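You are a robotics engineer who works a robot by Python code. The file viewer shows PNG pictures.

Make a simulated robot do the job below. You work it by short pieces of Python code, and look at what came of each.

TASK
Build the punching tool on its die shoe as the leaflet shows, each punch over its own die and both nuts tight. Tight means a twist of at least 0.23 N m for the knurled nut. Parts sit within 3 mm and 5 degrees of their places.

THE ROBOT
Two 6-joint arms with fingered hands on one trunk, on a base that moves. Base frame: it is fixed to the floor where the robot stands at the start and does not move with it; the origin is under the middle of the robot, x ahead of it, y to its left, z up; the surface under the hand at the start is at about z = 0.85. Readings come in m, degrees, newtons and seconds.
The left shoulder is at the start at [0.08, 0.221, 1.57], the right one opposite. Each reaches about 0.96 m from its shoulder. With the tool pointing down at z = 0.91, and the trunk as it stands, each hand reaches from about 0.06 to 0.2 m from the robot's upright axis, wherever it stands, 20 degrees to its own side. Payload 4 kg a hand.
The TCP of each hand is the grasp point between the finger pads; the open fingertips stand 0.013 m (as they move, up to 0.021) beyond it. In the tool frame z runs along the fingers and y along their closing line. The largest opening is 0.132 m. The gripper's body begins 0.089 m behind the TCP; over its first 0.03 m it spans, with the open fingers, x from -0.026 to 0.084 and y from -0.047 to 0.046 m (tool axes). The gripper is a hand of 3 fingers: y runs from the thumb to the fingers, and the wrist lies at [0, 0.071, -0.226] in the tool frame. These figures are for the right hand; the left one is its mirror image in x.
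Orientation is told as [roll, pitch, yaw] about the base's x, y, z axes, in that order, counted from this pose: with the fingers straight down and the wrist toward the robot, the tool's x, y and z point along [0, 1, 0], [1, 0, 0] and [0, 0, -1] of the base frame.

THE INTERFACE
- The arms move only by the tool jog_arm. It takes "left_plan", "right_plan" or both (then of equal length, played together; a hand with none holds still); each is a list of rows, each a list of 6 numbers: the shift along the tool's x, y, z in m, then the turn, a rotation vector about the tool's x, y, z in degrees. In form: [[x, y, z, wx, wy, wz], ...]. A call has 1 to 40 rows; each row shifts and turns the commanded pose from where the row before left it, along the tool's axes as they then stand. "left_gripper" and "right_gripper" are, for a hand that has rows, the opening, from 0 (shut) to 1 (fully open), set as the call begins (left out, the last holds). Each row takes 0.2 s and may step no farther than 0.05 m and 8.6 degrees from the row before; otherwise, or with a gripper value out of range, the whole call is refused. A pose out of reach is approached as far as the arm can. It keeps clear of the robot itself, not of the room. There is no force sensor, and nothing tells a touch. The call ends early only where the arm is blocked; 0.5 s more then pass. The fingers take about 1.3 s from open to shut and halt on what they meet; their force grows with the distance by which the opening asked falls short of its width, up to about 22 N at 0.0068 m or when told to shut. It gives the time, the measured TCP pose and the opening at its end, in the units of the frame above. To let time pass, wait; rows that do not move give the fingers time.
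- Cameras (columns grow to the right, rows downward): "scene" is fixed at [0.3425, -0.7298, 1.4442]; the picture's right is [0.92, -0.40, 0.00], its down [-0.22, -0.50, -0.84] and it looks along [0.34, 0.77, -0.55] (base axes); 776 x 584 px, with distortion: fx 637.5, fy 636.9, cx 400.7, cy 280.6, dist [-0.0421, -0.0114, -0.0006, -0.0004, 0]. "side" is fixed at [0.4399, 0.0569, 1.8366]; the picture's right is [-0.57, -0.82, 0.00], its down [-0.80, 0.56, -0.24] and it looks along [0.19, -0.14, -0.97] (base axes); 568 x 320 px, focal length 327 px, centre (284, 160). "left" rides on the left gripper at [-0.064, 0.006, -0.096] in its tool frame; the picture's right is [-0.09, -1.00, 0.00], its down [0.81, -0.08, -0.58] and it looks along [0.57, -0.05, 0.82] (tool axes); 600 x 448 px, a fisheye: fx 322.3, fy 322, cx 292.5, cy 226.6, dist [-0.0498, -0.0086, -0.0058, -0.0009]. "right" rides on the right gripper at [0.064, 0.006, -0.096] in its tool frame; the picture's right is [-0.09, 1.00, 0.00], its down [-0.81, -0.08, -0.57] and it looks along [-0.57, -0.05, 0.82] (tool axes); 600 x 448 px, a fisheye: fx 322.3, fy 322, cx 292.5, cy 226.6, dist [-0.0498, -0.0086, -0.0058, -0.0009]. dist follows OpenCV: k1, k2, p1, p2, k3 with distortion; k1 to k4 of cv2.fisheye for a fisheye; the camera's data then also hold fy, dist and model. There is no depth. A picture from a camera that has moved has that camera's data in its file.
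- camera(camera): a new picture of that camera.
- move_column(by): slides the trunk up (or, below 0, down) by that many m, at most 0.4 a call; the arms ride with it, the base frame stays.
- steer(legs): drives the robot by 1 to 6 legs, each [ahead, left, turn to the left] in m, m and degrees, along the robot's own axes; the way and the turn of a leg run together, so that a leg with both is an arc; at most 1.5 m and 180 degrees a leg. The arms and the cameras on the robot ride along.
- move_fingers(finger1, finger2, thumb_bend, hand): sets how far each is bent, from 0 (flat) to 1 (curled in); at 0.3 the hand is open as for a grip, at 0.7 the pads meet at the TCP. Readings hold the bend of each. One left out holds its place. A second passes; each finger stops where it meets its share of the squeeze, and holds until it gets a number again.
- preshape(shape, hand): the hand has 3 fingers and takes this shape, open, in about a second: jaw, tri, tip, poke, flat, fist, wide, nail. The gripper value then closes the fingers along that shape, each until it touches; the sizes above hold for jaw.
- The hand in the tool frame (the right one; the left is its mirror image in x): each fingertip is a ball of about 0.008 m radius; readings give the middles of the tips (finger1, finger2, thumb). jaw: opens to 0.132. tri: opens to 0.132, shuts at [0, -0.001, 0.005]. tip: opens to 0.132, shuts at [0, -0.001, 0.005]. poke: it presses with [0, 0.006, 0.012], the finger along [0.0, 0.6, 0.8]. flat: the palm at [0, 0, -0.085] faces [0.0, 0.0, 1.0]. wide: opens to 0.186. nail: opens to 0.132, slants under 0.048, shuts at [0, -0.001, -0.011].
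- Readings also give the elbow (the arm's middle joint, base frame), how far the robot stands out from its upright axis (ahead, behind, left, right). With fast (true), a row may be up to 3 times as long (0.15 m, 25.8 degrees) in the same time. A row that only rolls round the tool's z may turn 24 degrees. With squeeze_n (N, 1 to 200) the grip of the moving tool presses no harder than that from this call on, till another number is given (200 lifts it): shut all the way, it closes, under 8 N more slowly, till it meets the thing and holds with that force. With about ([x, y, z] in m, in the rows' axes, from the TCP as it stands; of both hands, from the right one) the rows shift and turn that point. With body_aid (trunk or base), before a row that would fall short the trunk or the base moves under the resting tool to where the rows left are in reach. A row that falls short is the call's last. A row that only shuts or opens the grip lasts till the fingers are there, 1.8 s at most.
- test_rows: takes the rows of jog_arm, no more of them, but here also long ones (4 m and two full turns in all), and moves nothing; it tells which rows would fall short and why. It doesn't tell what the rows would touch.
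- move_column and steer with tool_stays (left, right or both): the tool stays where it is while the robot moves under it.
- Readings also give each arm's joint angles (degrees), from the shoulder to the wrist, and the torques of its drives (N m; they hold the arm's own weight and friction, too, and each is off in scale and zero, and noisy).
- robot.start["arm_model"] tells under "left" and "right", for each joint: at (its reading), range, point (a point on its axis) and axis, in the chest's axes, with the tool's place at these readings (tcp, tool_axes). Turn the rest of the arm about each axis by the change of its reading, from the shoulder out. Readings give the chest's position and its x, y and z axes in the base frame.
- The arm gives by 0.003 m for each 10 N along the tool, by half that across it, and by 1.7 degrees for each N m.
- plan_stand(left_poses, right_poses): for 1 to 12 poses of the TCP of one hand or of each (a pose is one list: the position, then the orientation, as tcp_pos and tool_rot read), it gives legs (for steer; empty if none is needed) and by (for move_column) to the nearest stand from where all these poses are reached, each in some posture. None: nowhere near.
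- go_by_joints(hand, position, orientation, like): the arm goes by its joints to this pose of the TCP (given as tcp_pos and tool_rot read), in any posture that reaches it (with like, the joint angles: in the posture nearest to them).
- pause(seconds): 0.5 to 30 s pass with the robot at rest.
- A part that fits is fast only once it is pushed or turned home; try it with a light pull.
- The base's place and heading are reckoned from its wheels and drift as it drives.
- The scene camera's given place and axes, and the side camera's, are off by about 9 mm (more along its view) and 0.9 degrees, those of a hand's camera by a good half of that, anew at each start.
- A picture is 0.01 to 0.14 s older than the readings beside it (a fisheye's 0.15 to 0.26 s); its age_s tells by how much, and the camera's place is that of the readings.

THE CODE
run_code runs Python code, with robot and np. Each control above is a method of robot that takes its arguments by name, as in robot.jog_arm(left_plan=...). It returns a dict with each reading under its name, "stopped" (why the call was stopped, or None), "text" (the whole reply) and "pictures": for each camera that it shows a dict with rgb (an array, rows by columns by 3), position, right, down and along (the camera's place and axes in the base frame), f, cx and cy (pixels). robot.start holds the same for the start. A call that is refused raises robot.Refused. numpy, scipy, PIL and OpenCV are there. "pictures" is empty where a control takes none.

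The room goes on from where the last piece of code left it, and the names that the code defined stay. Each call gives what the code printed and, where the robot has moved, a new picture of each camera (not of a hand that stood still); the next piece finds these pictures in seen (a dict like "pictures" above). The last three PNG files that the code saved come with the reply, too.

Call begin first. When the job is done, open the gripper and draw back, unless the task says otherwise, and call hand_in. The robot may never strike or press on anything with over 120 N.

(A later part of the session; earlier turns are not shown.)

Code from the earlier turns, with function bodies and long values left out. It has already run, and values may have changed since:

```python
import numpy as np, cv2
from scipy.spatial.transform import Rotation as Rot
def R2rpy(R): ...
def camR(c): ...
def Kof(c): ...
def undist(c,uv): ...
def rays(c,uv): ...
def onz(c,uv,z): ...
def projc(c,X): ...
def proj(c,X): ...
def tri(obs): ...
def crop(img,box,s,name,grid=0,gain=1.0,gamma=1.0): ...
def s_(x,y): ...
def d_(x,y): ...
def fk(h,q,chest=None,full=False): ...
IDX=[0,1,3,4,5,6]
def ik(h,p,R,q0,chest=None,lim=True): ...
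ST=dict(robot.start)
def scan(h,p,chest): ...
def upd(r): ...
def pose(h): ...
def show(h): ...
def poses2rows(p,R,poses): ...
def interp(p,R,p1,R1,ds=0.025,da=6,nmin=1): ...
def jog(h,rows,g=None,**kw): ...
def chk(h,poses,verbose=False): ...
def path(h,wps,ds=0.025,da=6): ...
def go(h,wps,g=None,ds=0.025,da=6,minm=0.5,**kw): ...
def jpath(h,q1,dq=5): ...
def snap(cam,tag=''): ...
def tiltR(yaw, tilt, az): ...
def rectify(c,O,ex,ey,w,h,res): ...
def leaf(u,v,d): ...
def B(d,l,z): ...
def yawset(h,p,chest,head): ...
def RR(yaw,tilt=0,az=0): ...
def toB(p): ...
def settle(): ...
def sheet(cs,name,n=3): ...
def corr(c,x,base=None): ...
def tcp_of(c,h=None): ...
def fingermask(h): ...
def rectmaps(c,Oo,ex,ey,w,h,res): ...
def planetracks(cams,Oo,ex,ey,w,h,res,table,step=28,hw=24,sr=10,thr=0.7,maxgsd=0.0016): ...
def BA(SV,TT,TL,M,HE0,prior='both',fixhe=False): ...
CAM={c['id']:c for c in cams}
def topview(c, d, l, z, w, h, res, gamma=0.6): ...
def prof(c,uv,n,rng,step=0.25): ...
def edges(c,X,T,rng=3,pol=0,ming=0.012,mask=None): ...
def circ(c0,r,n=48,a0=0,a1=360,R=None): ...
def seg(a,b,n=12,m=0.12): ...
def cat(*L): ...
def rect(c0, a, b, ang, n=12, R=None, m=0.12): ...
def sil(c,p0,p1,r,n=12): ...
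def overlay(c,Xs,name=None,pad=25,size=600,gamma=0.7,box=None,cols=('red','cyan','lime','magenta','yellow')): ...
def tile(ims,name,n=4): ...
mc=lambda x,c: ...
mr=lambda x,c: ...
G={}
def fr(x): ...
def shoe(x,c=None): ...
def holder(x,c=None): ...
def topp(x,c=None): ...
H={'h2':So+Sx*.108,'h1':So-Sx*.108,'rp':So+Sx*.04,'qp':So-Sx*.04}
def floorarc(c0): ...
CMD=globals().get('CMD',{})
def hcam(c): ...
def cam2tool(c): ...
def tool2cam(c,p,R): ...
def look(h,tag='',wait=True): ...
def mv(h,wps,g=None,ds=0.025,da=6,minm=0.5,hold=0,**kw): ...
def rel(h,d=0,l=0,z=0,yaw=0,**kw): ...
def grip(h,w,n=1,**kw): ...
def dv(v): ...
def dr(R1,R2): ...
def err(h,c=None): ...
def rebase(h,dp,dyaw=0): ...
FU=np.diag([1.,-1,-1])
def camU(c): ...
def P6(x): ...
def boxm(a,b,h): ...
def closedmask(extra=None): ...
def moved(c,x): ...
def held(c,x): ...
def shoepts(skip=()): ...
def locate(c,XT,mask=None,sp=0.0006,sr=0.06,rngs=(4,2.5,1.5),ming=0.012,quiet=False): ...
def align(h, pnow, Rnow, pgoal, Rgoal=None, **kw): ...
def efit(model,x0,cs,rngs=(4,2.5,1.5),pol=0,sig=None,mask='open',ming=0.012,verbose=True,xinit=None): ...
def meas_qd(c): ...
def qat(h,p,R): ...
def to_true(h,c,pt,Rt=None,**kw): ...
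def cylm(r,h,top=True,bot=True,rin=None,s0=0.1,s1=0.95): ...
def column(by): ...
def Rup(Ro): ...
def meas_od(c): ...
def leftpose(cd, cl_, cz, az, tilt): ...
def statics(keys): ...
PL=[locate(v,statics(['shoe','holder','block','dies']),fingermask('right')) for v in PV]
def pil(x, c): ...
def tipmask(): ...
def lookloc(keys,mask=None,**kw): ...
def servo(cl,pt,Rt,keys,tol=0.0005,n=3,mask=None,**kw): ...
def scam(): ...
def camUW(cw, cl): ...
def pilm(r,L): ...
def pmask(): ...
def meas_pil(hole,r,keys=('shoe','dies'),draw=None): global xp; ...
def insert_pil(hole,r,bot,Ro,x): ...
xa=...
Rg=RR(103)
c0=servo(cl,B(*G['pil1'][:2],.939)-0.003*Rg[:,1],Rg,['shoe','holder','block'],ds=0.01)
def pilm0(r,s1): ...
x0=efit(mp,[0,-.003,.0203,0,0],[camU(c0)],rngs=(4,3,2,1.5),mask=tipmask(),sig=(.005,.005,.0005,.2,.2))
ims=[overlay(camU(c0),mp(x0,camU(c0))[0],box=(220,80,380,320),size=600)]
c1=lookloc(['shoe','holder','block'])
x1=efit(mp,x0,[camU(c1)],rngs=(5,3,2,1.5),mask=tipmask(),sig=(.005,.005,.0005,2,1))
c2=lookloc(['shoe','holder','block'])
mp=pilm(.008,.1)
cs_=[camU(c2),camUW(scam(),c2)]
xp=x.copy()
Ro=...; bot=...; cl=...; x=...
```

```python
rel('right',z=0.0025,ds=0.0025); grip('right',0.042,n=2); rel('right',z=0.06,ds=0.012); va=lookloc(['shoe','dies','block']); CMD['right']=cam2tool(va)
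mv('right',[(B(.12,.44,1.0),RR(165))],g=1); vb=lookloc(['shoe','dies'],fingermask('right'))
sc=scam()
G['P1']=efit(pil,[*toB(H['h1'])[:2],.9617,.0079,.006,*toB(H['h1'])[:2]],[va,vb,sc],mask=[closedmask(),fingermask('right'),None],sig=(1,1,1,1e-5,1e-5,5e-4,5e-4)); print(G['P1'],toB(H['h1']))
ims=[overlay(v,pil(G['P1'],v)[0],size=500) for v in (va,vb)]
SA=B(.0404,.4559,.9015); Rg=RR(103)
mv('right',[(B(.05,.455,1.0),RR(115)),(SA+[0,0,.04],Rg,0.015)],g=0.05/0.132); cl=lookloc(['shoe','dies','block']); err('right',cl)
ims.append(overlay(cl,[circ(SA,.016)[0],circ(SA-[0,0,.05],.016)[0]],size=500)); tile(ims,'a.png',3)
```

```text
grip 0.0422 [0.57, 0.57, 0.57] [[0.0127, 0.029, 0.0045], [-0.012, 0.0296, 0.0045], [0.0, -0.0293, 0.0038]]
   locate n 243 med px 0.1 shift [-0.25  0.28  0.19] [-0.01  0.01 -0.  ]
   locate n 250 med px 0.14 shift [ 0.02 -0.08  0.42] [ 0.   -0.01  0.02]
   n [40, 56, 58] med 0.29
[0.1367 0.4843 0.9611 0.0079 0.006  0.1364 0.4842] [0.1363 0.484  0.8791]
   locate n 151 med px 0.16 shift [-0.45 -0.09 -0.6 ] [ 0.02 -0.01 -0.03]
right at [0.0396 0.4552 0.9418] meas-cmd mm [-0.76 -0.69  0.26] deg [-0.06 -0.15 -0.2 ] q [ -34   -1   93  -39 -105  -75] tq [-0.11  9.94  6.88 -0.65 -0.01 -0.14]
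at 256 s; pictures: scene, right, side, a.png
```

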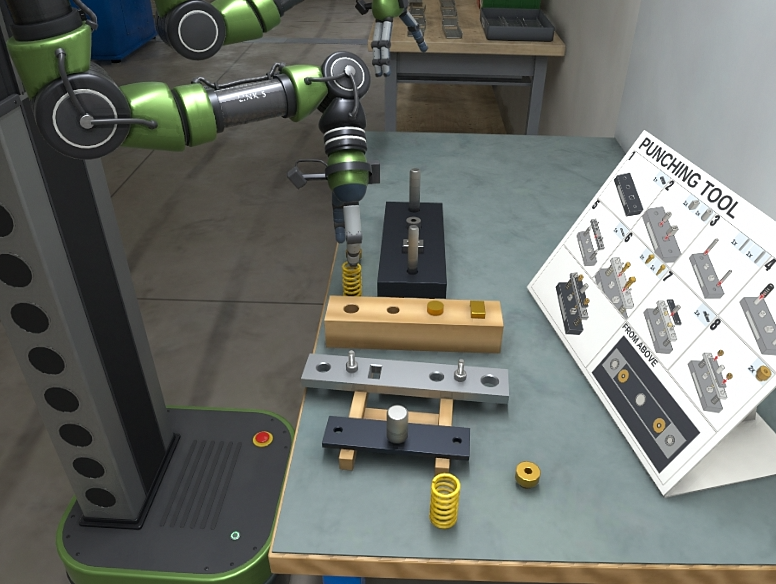

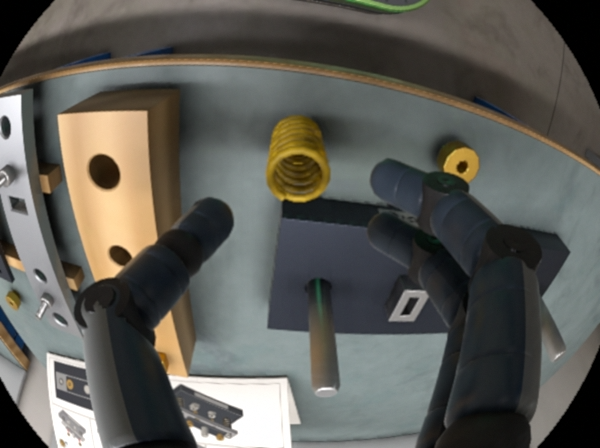

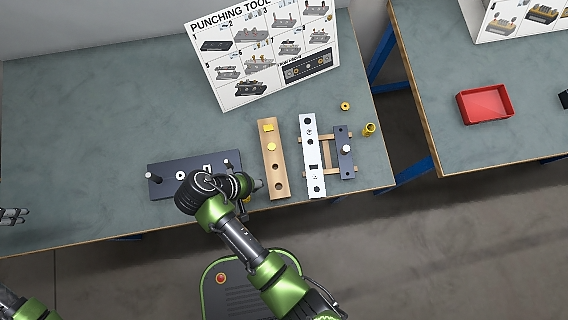

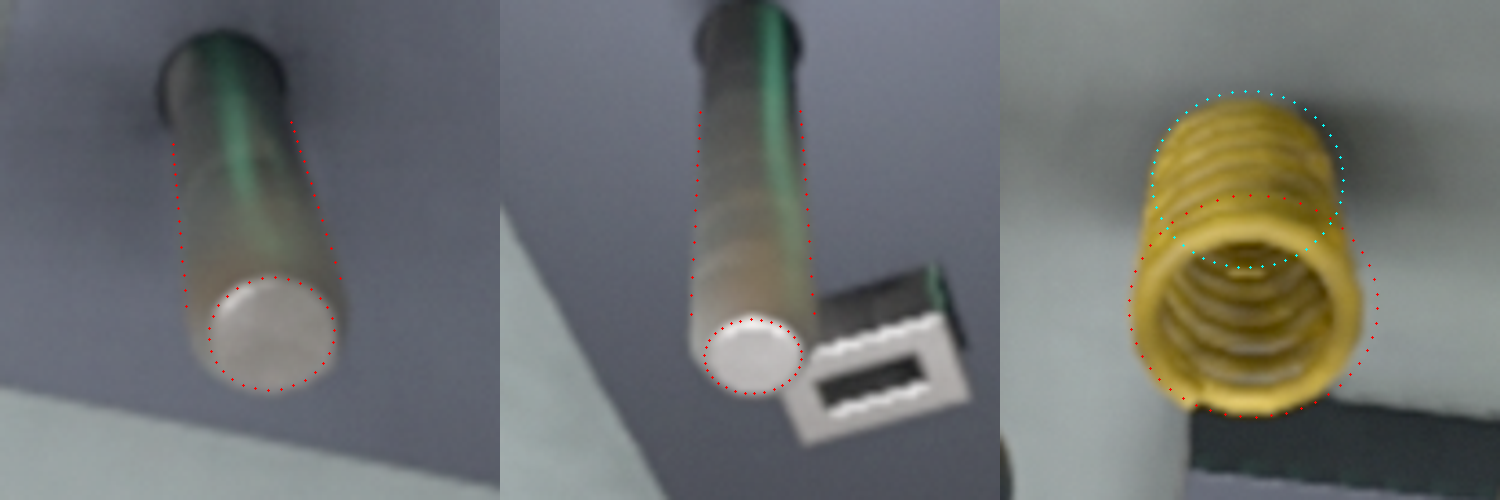

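```python
def yel(c):
    d={k:v for k,v in c.items() if k!='_g'}; f=c['rgb'].astype(np.float32)+8
    y=np.clip(((f[...,0]+f[...,1])/2-f[...,2])/((f[...,0]+f[...,1])/2+f[...,2])*2.0,0,1)
    y=np.clip(((f[...,0]+f[...,1])/2-f[...,2])/110,0,1)
    d['rgb']=np.repeat((y*255).astype(np.uint8)[...,None],3,2); return d
def sprm(o,R,r,L,c):
    a=R[:,2]; v=R.T@(np.array(c['position'])-o); an=np.degrees(np.arctan2(v[1],v[0]))
    return cat(circ(o,r,16,an+180-70,an+180+80,R=R),sil(c,o-a*0.002,o-a*(L-.002),r,20),circ(o-a*L,r,14,an-60,an+70,R=R))
msw=lambda x,c: sprm(B(*x[:3]),np.eye(3),x[3],x[2]-.8515,c)
vs=[yel(v) for v in (PL[1],PL[2],PL[3],PL[4],cl)]
G['sprA']=efit(msw,[.041,.4555,.902,.0148],vs,rngs=(4,2.5,1.5),pol=0); print(G['sprA'])
vs2=[yel(CAM[i]) for i in (9,10,12,13)]
G['sprB']=efit(msw,[.1831,.0448,.902,.0148],vs2,rngs=(4,2.5,1.5),pol=0); print(G['sprB'])
tile([overlay(v,msw(G['sprA'],v)[0],size=450,pad=10) for v in (PL[1],PL[2],PL[4],cl)]+[overlay(CAM[i],msw(G['sprB'],CAM[i])[0],size=450,pad=10) for i in (9,10,12,13)],'a.png',4)
```

```text
n [70, 70, 62, 70, 70] med 0.29
[0.0409 0.455  0.9039 0.0147]
   n [70, 70, 70, 70] med 0.29
[0.1823 0.0443 0.9052 0.0147]
at 256 s; pictures: a.png
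```

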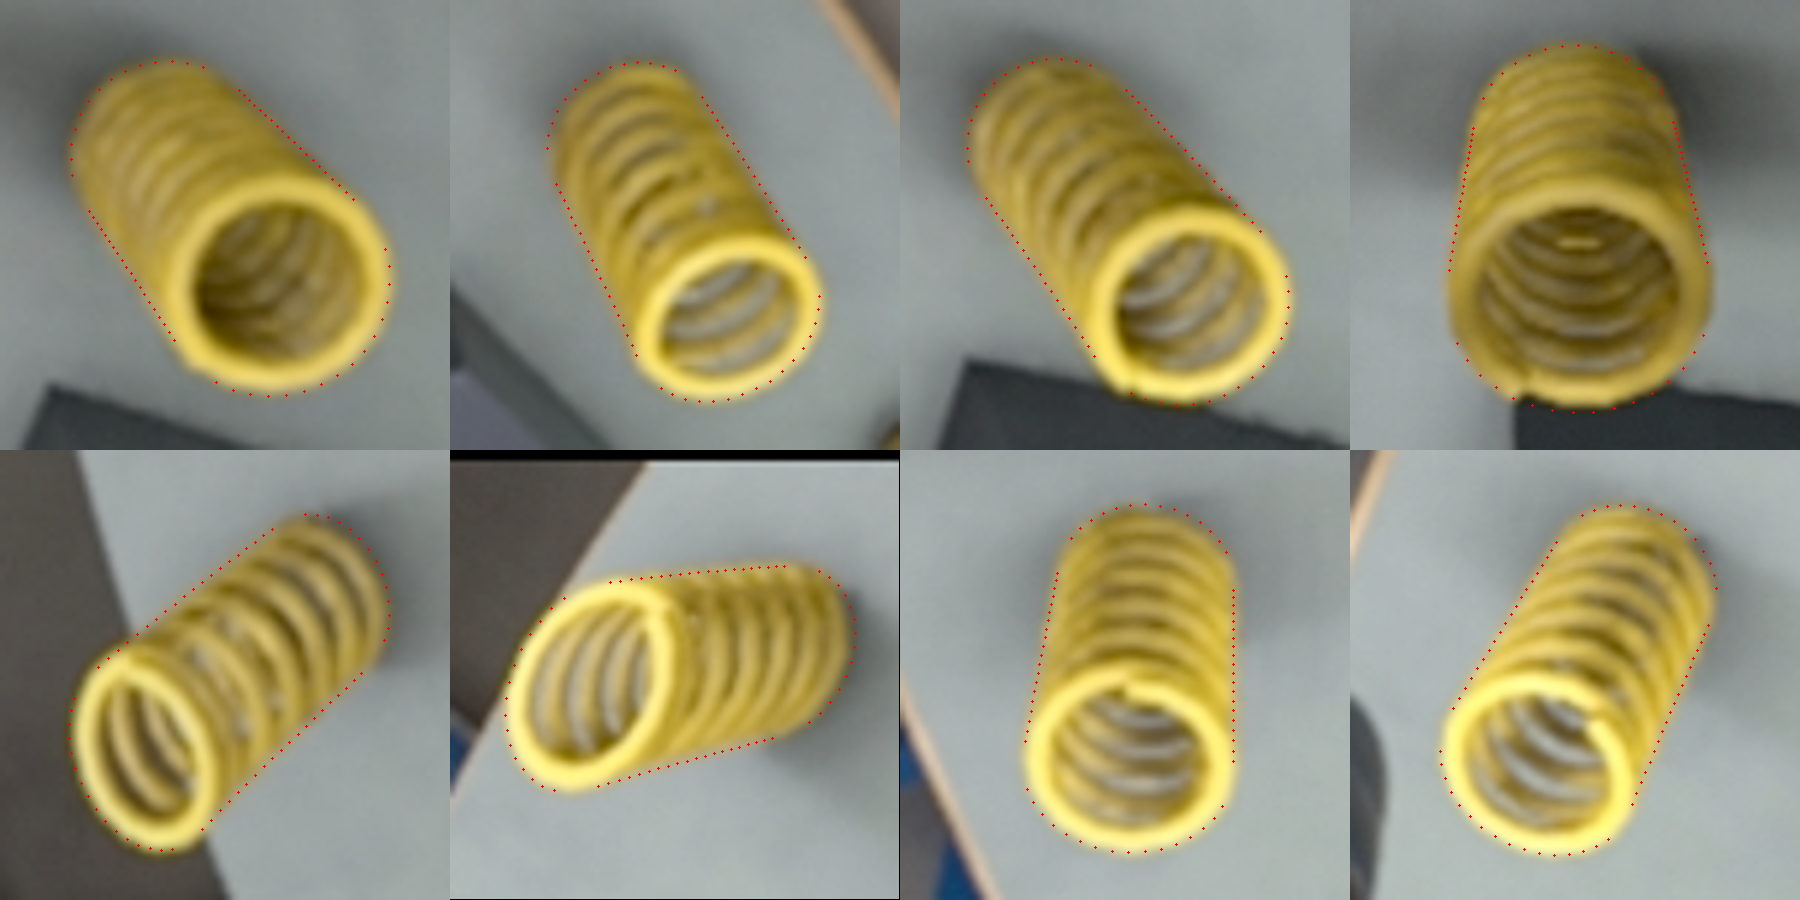

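```python
def sprU(r=.0147,L=.0525):
    def m(x,c):
        o,R=P6([*x[:5],0]); return sprm(o,R,r,L,c)
    return m
ms=sprU()
def pick_spring(g,cl,Rg,keys):
    c0=servo(cl,B(g[0],g[1],.897)-0.002*Rg[:,1],Rg,keys,ds=0.01,tol=0.0007); err('right',c0)
    x0=efit(ms,[0,-.002,.0072,0,0],[yel(camU(c0))],rngs=(4,3,2,1.5),mask=tipmask(),sig=(.005,.005,.0005,.3,.3)); print(np.round(x0[:3]*1000,2),x0[3:])
    ims=[overlay(camU(c0),ms(x0,camU(c0))[0],box=(220,100,380,300),size=600)]
    assert np.hypot(x0[0],x0[1]+.002)<0.002
    grip('right',0.036); grip('right',0,squeeze_n=10); c1=look('right')
    rel('right',z=0.035,ds=0.007); c2=lookloc(keys); err('right',c2); print(ST['right_grip_width'])
    cs_=[yel(camU(c2)),yel(camUW(scam(),c2))]
    x=efit(ms,x0,cs_,rngs=(4,3,2,1.5),mask=[tipmask(),None],sig=(.005,.005,.0005,2,2)); print(np.round(x[:3]*1000,2),x[3:])
    ims.append(overlay(camU(c2),ms(x,cs_[0])[0],box=(220,100,380,300),size=600)); ims.append(overlay(camUW(scam(),c2),ms(x,cs_[1])[0])); tile(ims,'a.png',3)
    return x
xs=pick_spring(G['sprA'],cl,Rg,['shoe','dies','block'])
```

```text
servo [ 2.02 -0.67 -2.23]
  servo [-1.09 -0.11  0.19]
  servo [ 0.01  0.71 -0.19]
right at [0.0414 0.4538 0.8968] meas-cmd mm [ 0.19 -0.76 -1.98] deg [-0.11 -0.24 -0.38] q [-33   0  85 -38 -98 -71] tq [ 0.12  8.72  7.48 -0.65 -0.05 -0.22]
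   n [70] med 0.34
[ 0.41 -1.06  6.77] [-0.1978 -0.0315]
grip 0.0367 [0.59, 0.59, 0.59] [[0.0115, 0.0261, 0.0051], [-0.012, 0.0261, 0.0055], [-0.0007, -0.0272, 0.0043]]
grip 0.0243 [0.63, 0.62, 0.63] [[0.0119, 0.0199, 0.0049], [-0.0123, 0.0205, 0.0051], [-0.0004, -0.0189, 0.0047]]
   locate n 167 med px 0.14 shift [ 0.14 -0.15 -0.36] [-0.02  0.01  0.  ]
right at [0.0415 0.4539 0.9324] meas-cmd mm [ 0.33 -0.67 -1.38] deg [-0.14 -0.27 -0.39] q [ -33   -1   91  -38 -103  -74] tq [-0.18  9.18  7.05 -0.62  0.07 -0.13]
0.0242
   n [39, 60] med 0.25
[-1.03 -3.09  6.99] [ 1.8177 -2.1611]
at 265 s; pictures: scene, right, side, a.png
```

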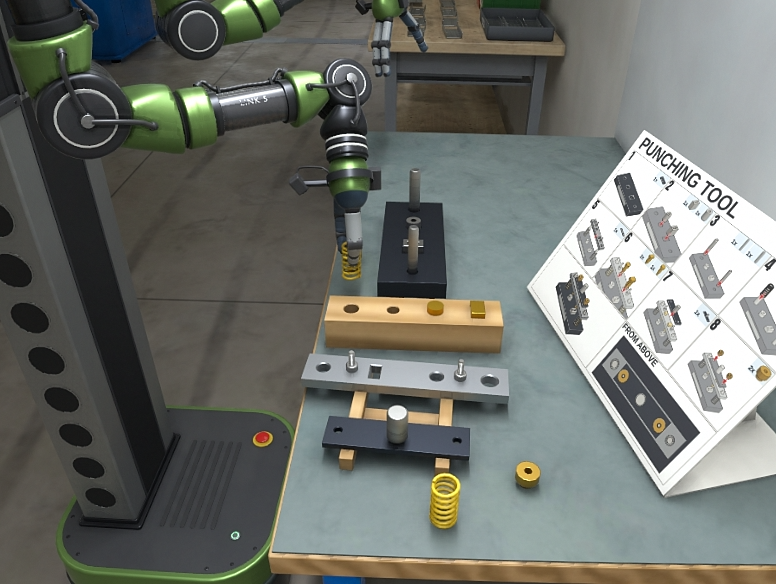

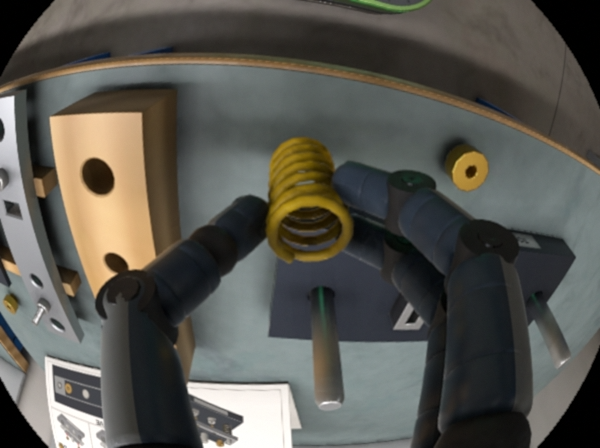

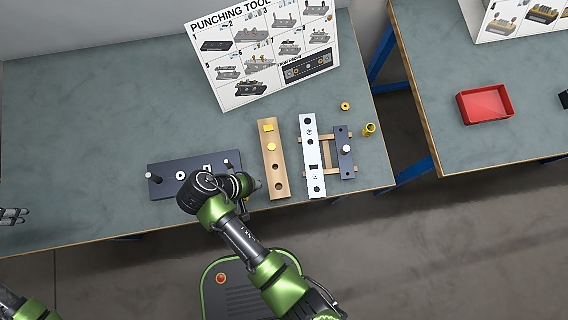

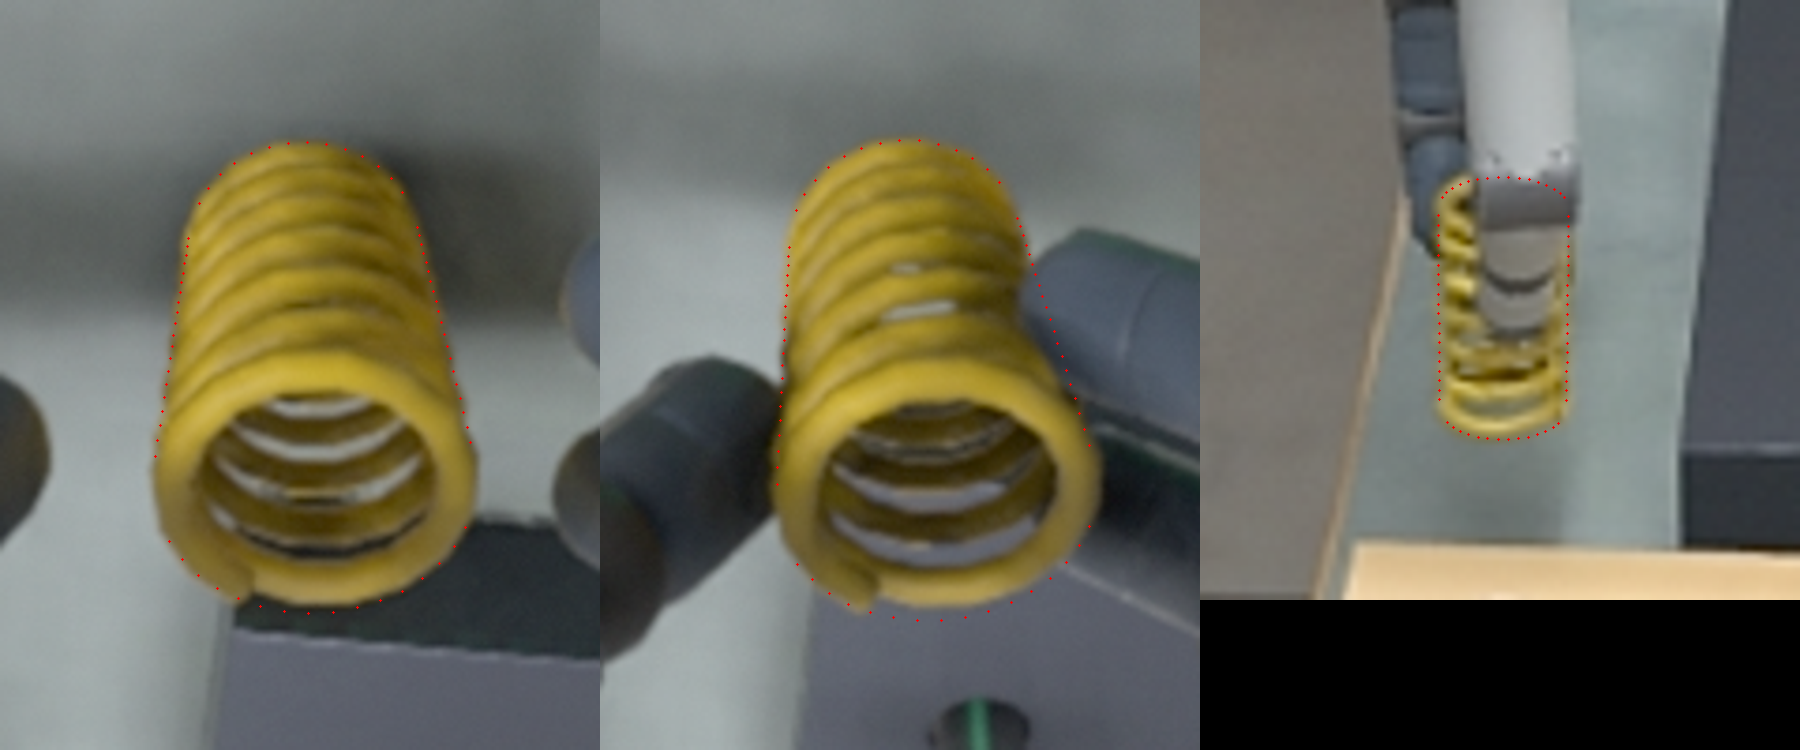

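```python
def smask(): return closedmask([(262,130),(340,130),(360,270),(260,270)])
def meas_spr(T,draw=None,keys=('shoe','dies')):
    cl=lookloc(keys,smask(),quiet=True); cs0=[camU(cl),camUW(scam(),cl)]; cs_=[yel(c) for c in cs0]
    x=efit(ms,xs,cs_,rngs=(3,2,1.5),mask=[tipmask(),None],sig=(.002,.002,.0005,1.5,1.5),verbose=False)
    o,Ro=held(cl,[*x[:5],0]); bot=o-Ro[:,2]*.054
    print('inhand',np.round(x[:3]*1000,2),x[3:],'bottom-target',dv(bot-T),'tilt',dr(Ro,Rup(Ro))[:2],'tq',np.array(ST['right_joint torques'])[IDX])
    if draw: tile([overlay(cc,[ms(x,cc)[0],circ((T-cam2tool(cl)[0])@cam2tool(cl)[1]@FU,.008,24)[0]],size=800,pad=15,gamma=0.6) for cc in cs0],draw)
    return bot,Ro,cl,x
T2=B(*G['P2'][:3]); T1=B(*G['P1'][:3])
mv('right',[(B(.04,.455,1.0),RR(115)),(B(.06,.6,1.035),RR(128)),(T2+[0,0,.07],RR(130))])
bot,Ro,cl,x=meas_spr(T2); xs=x.copy()
align('right',bot,Ro,T2+[0,0,.008],Rup(Ro),ds=0.005); bot,Ro,cl,x=meas_spr(T2,draw='a.png'); err('right',cl)
```

```text
inhand [-0.87 -2.23  6.89] [ 0.7957 -1.2869] bottom-target [-0.97  0.76 20.31] tilt [-1.56  0.61] tq [ 0.12 19.72  7.55 -0.58 -0.03 -0.08]
inhand [ 0.58 -1.58  6.85] [-0.1156  0.3496] bottom-target [1.22 0.35 9.21] tilt [ 1.82 -0.94] tq [-0.08 18.84  7.89 -0.62  0.1  -0.18]
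right at [0.1356 0.6979 1.0184] meas-cmd mm [ 1.44  0.08 -1.34] deg [-0.05 -0.12 -0.35] q [-49  31  62 -39 -97 -84] tq [-0.08 18.84  7.89 -0.62  0.1  -0.18]
at 271 s; pictures: scene, right, side, a.png
```

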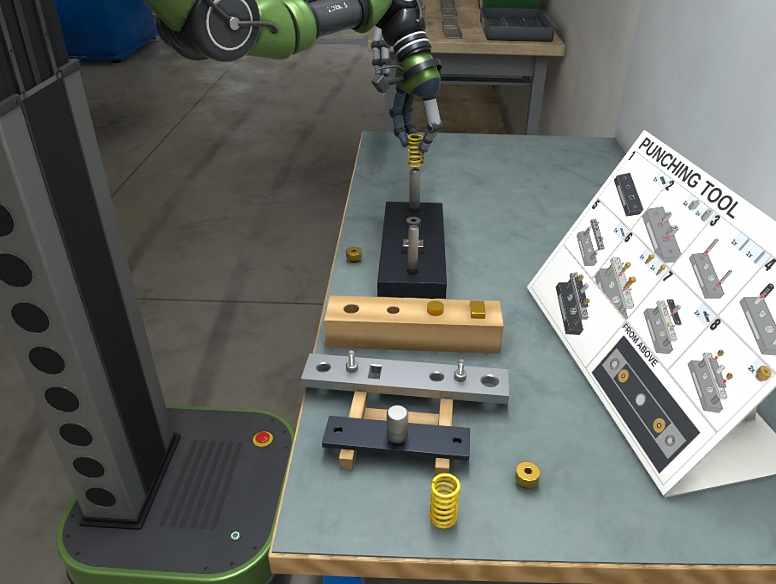

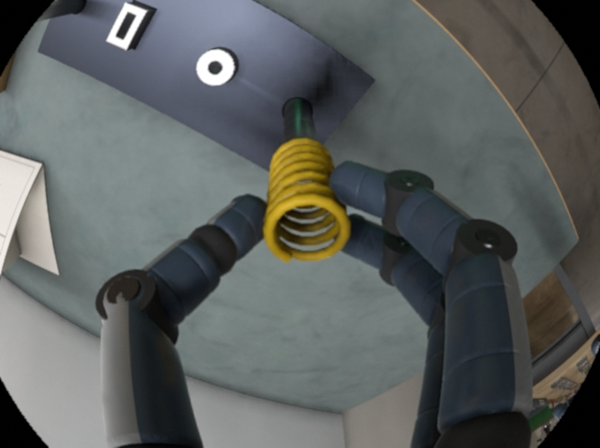

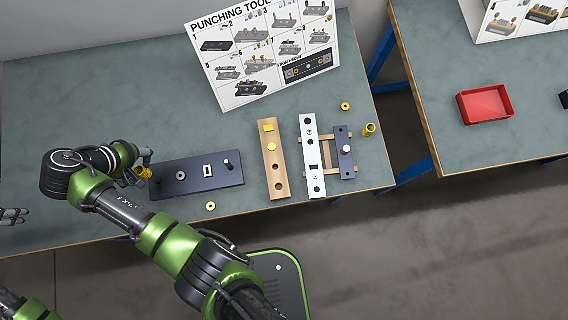

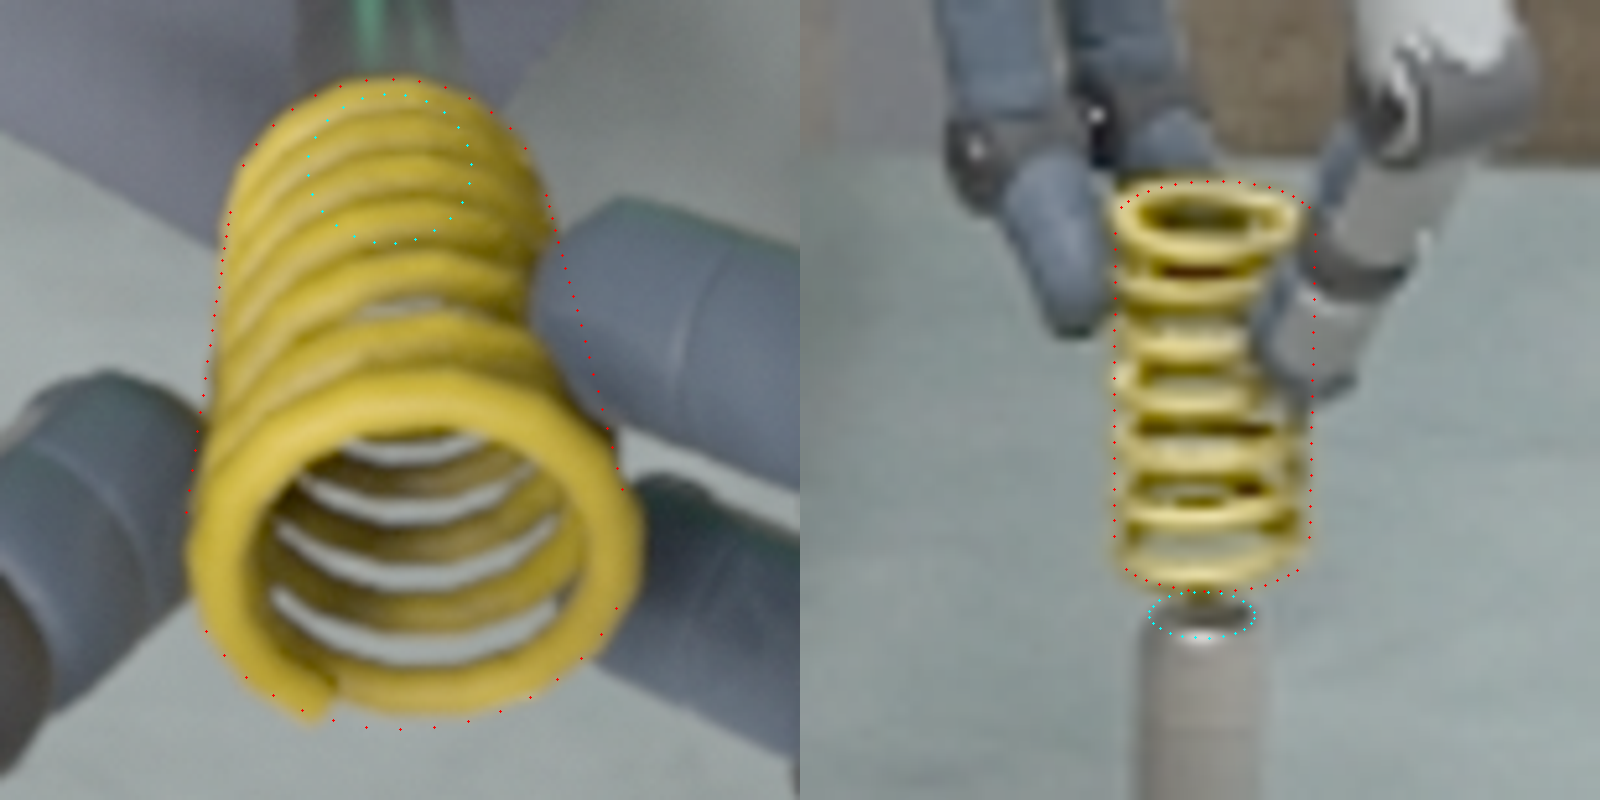

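```python
def drop_spring(T,bot,Ro,x):
    global xs
    xs=x.copy()
    align('right',bot,Ro,T+[0,0,.005],Rup(Ro),ds=0.004); bot,Ro,cl,x=meas_spr(T); 
    for k in range(2):
        if np.linalg.norm((bot-T)[:2])<0.0009: break
        align('right',bot,Ro,np.r_[(T*.8+bot*.2)[:2],T[2]+.004],None,ds=0.004); bot,Ro,cl,x=meas_spr(T)
    assert np.linalg.norm((bot-T)[:2])<0.0015
    z0=x[2]
    for dep in (0.008,0.025,0.05,0.078):
        rel('right',z=T[2]-dep-bot[2],ds=0.003); bot,Ro,cl,x=meas_spr(T,draw='a.png'); err('right',cl)
        if x[2]-z0>0.0015 or bot[2]>T[2]-dep+0.003: print('resists'); break
    return bot,Ro,cl,x
bot,Ro,cl,x=drop_spring(T2,bot,Ro,x)
```

```text
inhand [ 0.64 -1.45  6.73] [-0.2048  0.4794] bottom-target [-0.52 -0.14  4.46] tilt [0.21 0.07] tq [-0.94 20.01  7.94 -0.71  0.07 -0.25]
inhand [ 0.6  -1.42  6.68] [-0.2577  0.6575] bottom-target [-0.58 -0.5  -7.3 ] tilt [ 0.36 -0.04] tq [ 0.09 20.06  7.24 -0.71  0.09 -0.11]
right at [0.1344 0.6984 1.0021] meas-cmd mm [ 0.7  -0.65 -1.04] deg [-0.   -0.03 -0.27] q [-49  33  56 -40 -95 -82] tq [ 0.09 20.06  7.24 -0.71  0.09 -0.11]
inhand [ 0.57 -1.41  6.64] [-0.2782  0.5031] bottom-target [ -0.7   -0.19 -25.36] tilt [0.32 0.05] tq [ 0.   18.89  7.49 -0.66  0.1  -0.22]
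right at [0.1344 0.6987 0.9841] meas-cmd mm [ 0.64 -0.32 -1.36] deg [ 0.05 -0.07 -0.3 ] q [-49  34  52 -39 -92 -80] tq [ 0.   18.89  7.49 -0.66  0.1  -0.22]
inhand [ 0.51 -1.36  6.64] [-0.3757  0.3044] bottom-target [ -1.15   0.46 -50.91] tilt [0.21 0.27] tq [ 0.28 20.2   7.34 -0.55 -0.07 -0.17]
right at [0.1341 0.6995 0.9586] meas-cmd mm [ 0.32  0.43 -2.26] deg [-0.01 -0.07 -0.3 ] q [-49  35  45 -39 -88 -76] tq [ 0.28 20.2   7.34 -0.55 -0.07 -0.17]
inhand [ 0.04 -1.5   6.73] [-0.251  -0.0949] bottom-target [ -0.39  -0.69 -76.63] tilt [-0.11  0.5 ] tq [-0.63 20.75  6.39 -0.65 -0.12 -0.2 ]
right at [0.1348 0.6982 0.9327] meas-cmd mm [ 1.02 -0.81 -0.98] deg [ 0.01 -0.06 -0.31] q [-49  38  35 -40 -83 -72] tq [-0.63 20.75  6.39 -0.65 -0.12 -0.2 ]
at 281 s; pictures: scene, right, side, a.png
```

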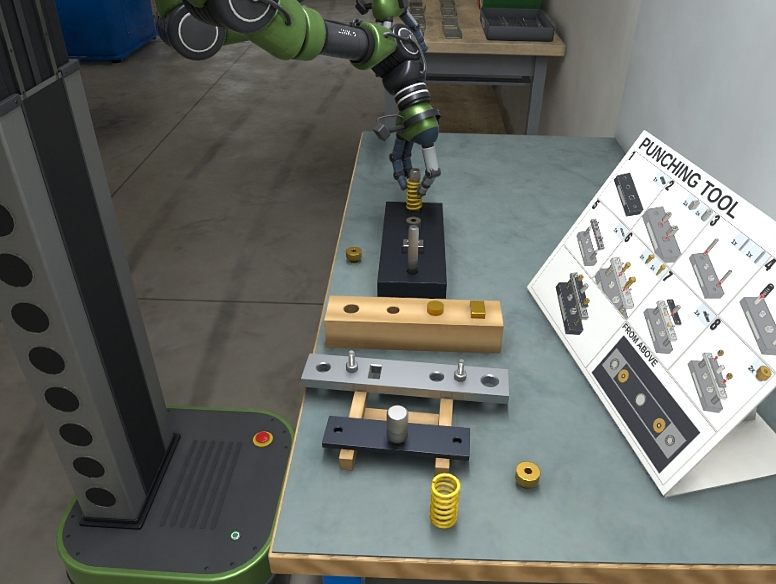

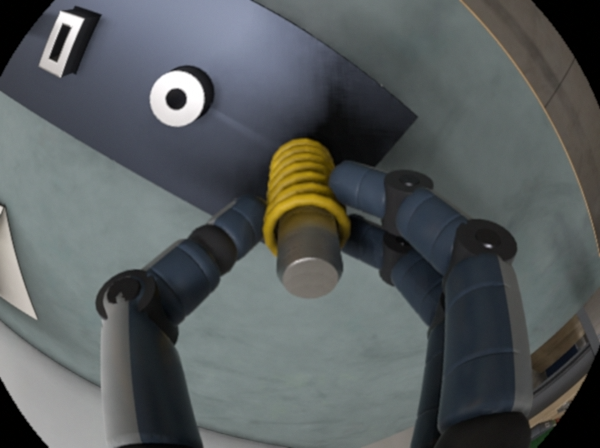

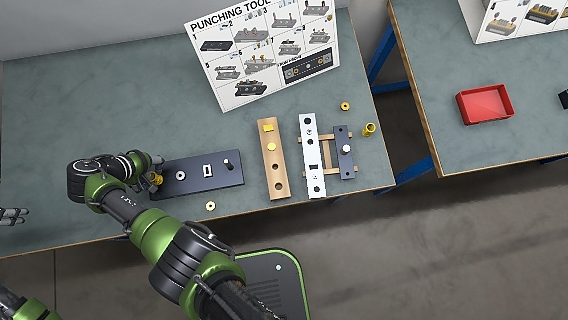

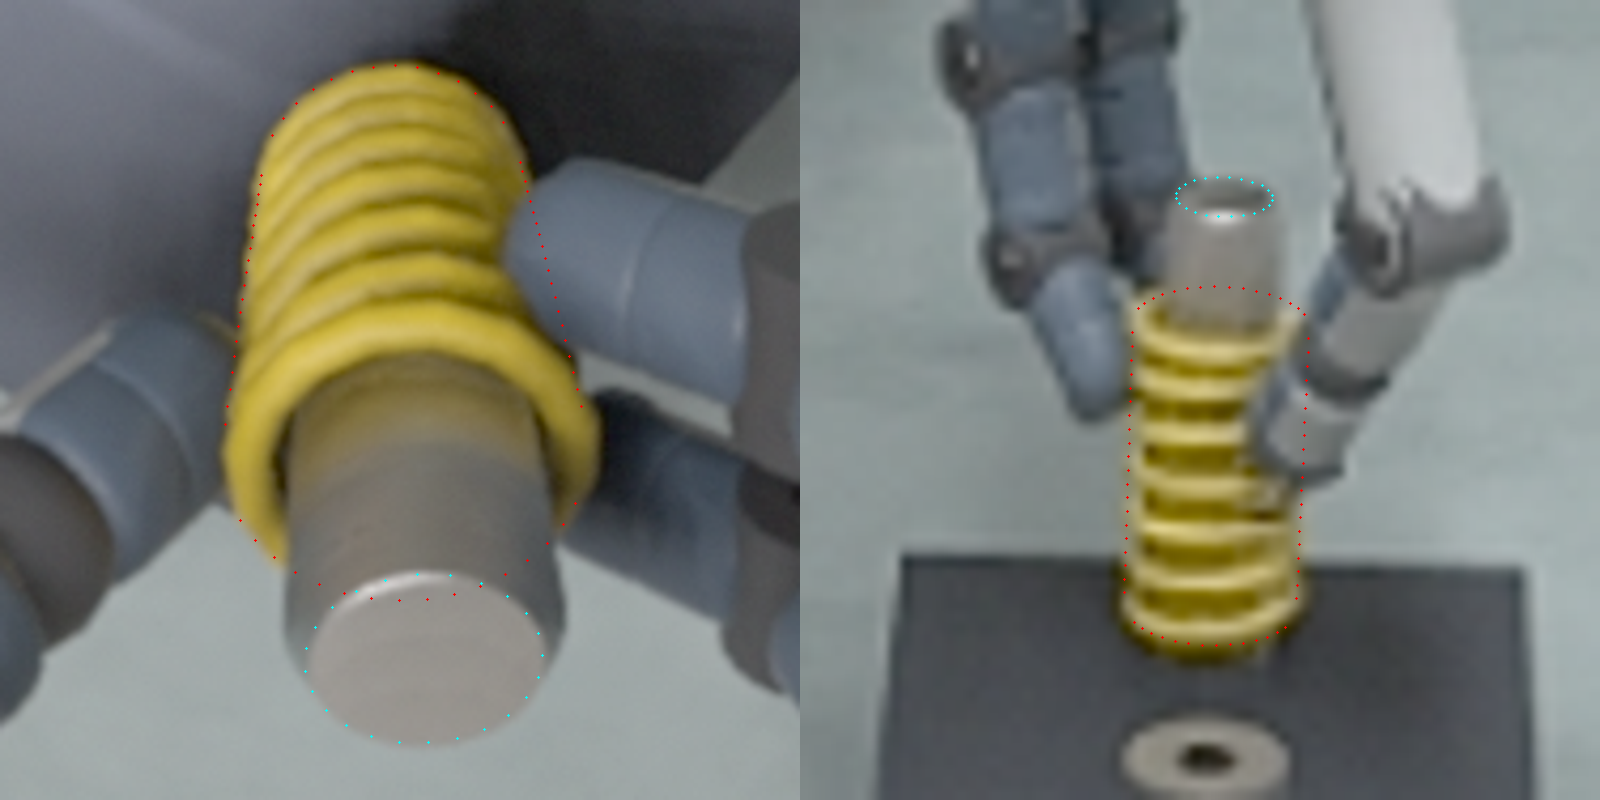

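```python
rel('right',z=-0.0058,ds=0.002); grip('right',0.05,n=2); rel('right',z=0.08,ds=0.015); va=lookloc(['shoe','dies']); CMD['right']=cam2tool(va)
Rg=RR(100); SB=B(*G['sprB'][:3]); print(qat('right',SB-[0,0,.01],Rg))
mv('right',[(B(.13,.5,1.02),RR(120)),(B(.18,.1,1.0),RR(105)),(SB+[0,0,.07],Rg),(SB+[0,0,.04],Rg,0.015)],ds=0.03); cl=lookloc(['top','holder']); err('right',cl)
x=efit(msw,G['sprB'],[yel(cl)],mask=tipmask(),sig=(1,1,1e-5,1e-5)); print(x,G['sprB'])
tile([crop(va,(220,80,380,240),4,None,gamma=.7),overlay(cl,msw(G['sprB'],cl)[0],size=640)],'a.png')
```

```text
grip 0.0491 [0.55, 0.55, 0.55] [[0.0118, 0.0334, 0.0051], [-0.0119, 0.0332, 0.0047], [0.0004, -0.0347, 0.0034]]
   locate n 189 med px 0.19 shift [-0.42  0.17 -0.  ] [0.   0.01 0.01]
(array([  24,   23,   53,  -39,  -58, -108]), 0.0)
   locate n 83 med px 0.2 shift [ 0.46 -0.14 -0.4 ] [-0.01 -0.   -0.01]
right at [0.1872 0.0437 0.9464] meas-cmd mm [ 4.93 -0.59  1.17] deg [-0.02  0.15  0.56] q [  24   20   66  -36  -66 -116] tq [-0.24 15.97  7.25 -0.57  0.34 -0.04]
   n [70] med 0.18
[0.1815 0.0441 0.9052 0.0147] [0.1823 0.0443 0.9052 0.0147]
at 293 s; pictures: scene, right, side, a.png
```

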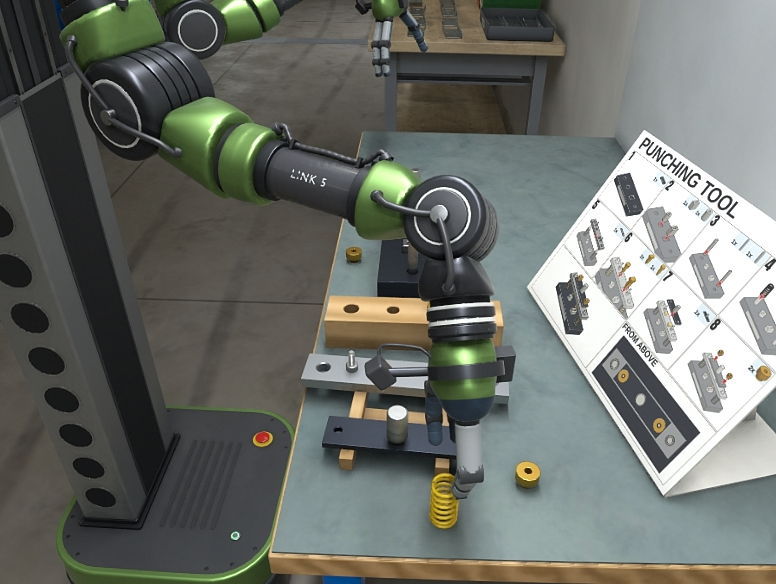

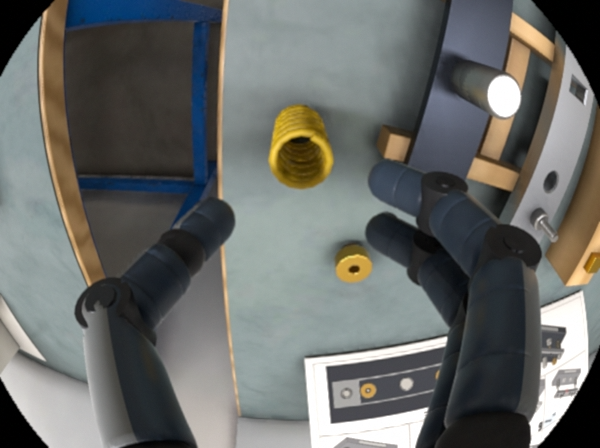

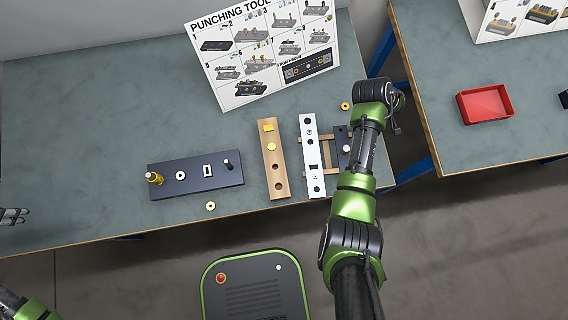

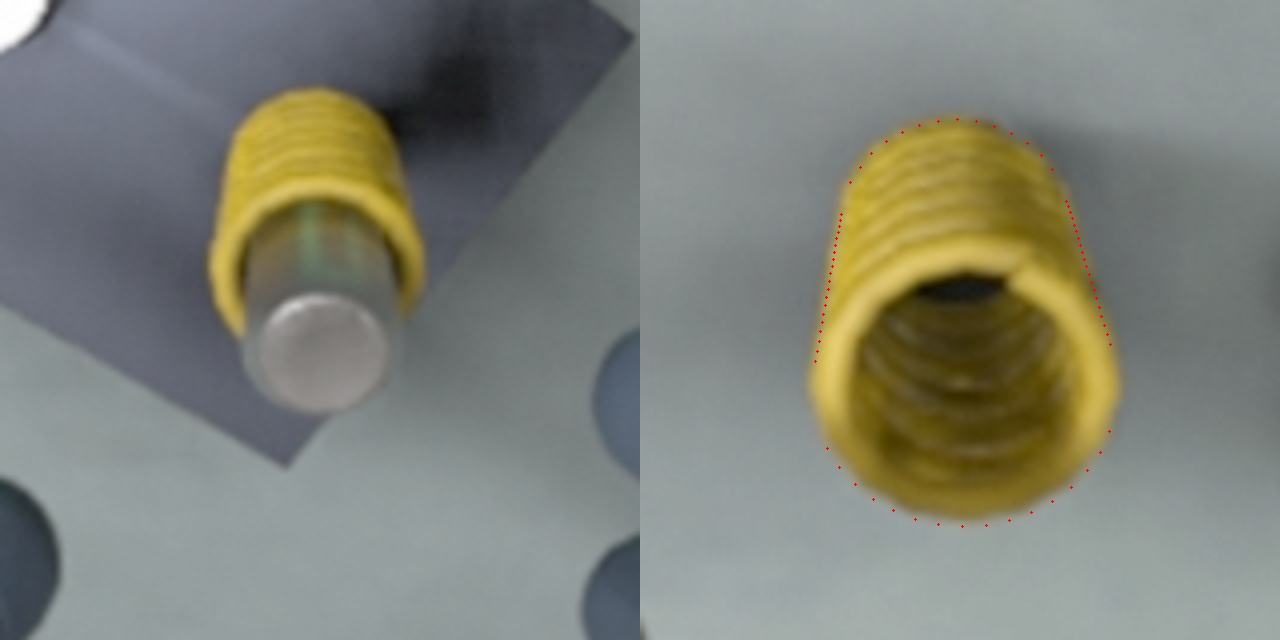

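```python
p,R=CMD['right']; CMD['right']=(cam2tool(cl)[0],Rot.from_euler('z',0.4,degrees=True).as_matrix()@R)
xs=pick_spring([x[0]*.5+G['sprB'][0]*.5,x[1]],cl,Rg,['top','holder'])
mv('right',[(B(.18,.05,1.0),Rg),(B(.14,.3,1.035),RR(120)),(T1+[0,0,.07],RR(130))],ds=0.03)
bot,Ro,cl,x=meas_spr(T1,keys=('shoe','dies','block')); xs=x.copy()
align('right',bot,Ro,T1+[0,0,.008],Rup(Ro),ds=0.005); bot,Ro,cl,x=meas_spr(T1,draw='b.png'); err('right',cl)
```

```text
servo [-0.9   0.12 -0.77]
  servo [-0.54 -0.1  -0.63]
right at [0.1817 0.0421 0.8964] meas-cmd mm [-1.44  0.02 -1.4 ] deg [ 0.01 -0.03 -0.24] q [  24   22   56  -39  -59 -108] tq [-0.32 16.18  6.41 -0.5   0.31 -0.23]
   n [70] med 0.28
[-0.69 -2.28  7.83] [ 0.1586 -0.2744]
grip 0.0367 [0.59, 0.59, 0.59] [[0.0125, 0.0248, 0.005], [-0.0118, 0.0254, 0.0049], [-0.0002, -0.0274, 0.0035]]
grip 0.0237 [0.64, 0.63, 0.62] [[0.0117, 0.0182, 0.0056], [-0.0118, 0.0186, 0.0052], [-0.0006, -0.02, 0.0026]]
   locate n 88 med px 0.17 shift [-0.23 -0.03 -0.67] [-0.01  0.01  0.01]
right at [0.1821 0.0415 0.931 ] meas-cmd mm [-0.99 -0.54 -1.77] deg [ 0.06 -0.03 -0.24] q [  24   20   64  -36  -64 -113] tq [-0.1  16.87  7.   -0.47  0.22 -0.08]
0.0231
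   n [41, 46] med 0.25
[-0.16 -1.73  8.27] [ 1.6308 -0.0785]
inhand [-0.88 -1.42  8.43] [ 1.2166 -1.226 ] bottom-target [-1.02  1.51 19.84] tilt [-1.77  0.07] tq [-0.84 12.52  7.23 -0.61  0.19 -0.01]
inhand [-1.12 -1.41  8.28] [ 1.2217 -1.4447] bottom-target [ 0.35 -1.8  10.05] tilt [-0.4   0.36] tq [ 0.05 12.62  7.76 -0.6   0.18 -0.16]
right at [0.1374 0.4813 1.0168] meas-cmd mm [-0.24  0.05 -2.36] deg [-0.31  0.11 -0.12] q [ -29    9   94  -38  -93 -106] tq [ 0.05 12.62  7.76 -0.6   0.18 -0.16]
at 309 s; pictures: scene, right, side, a.png, b.png
```

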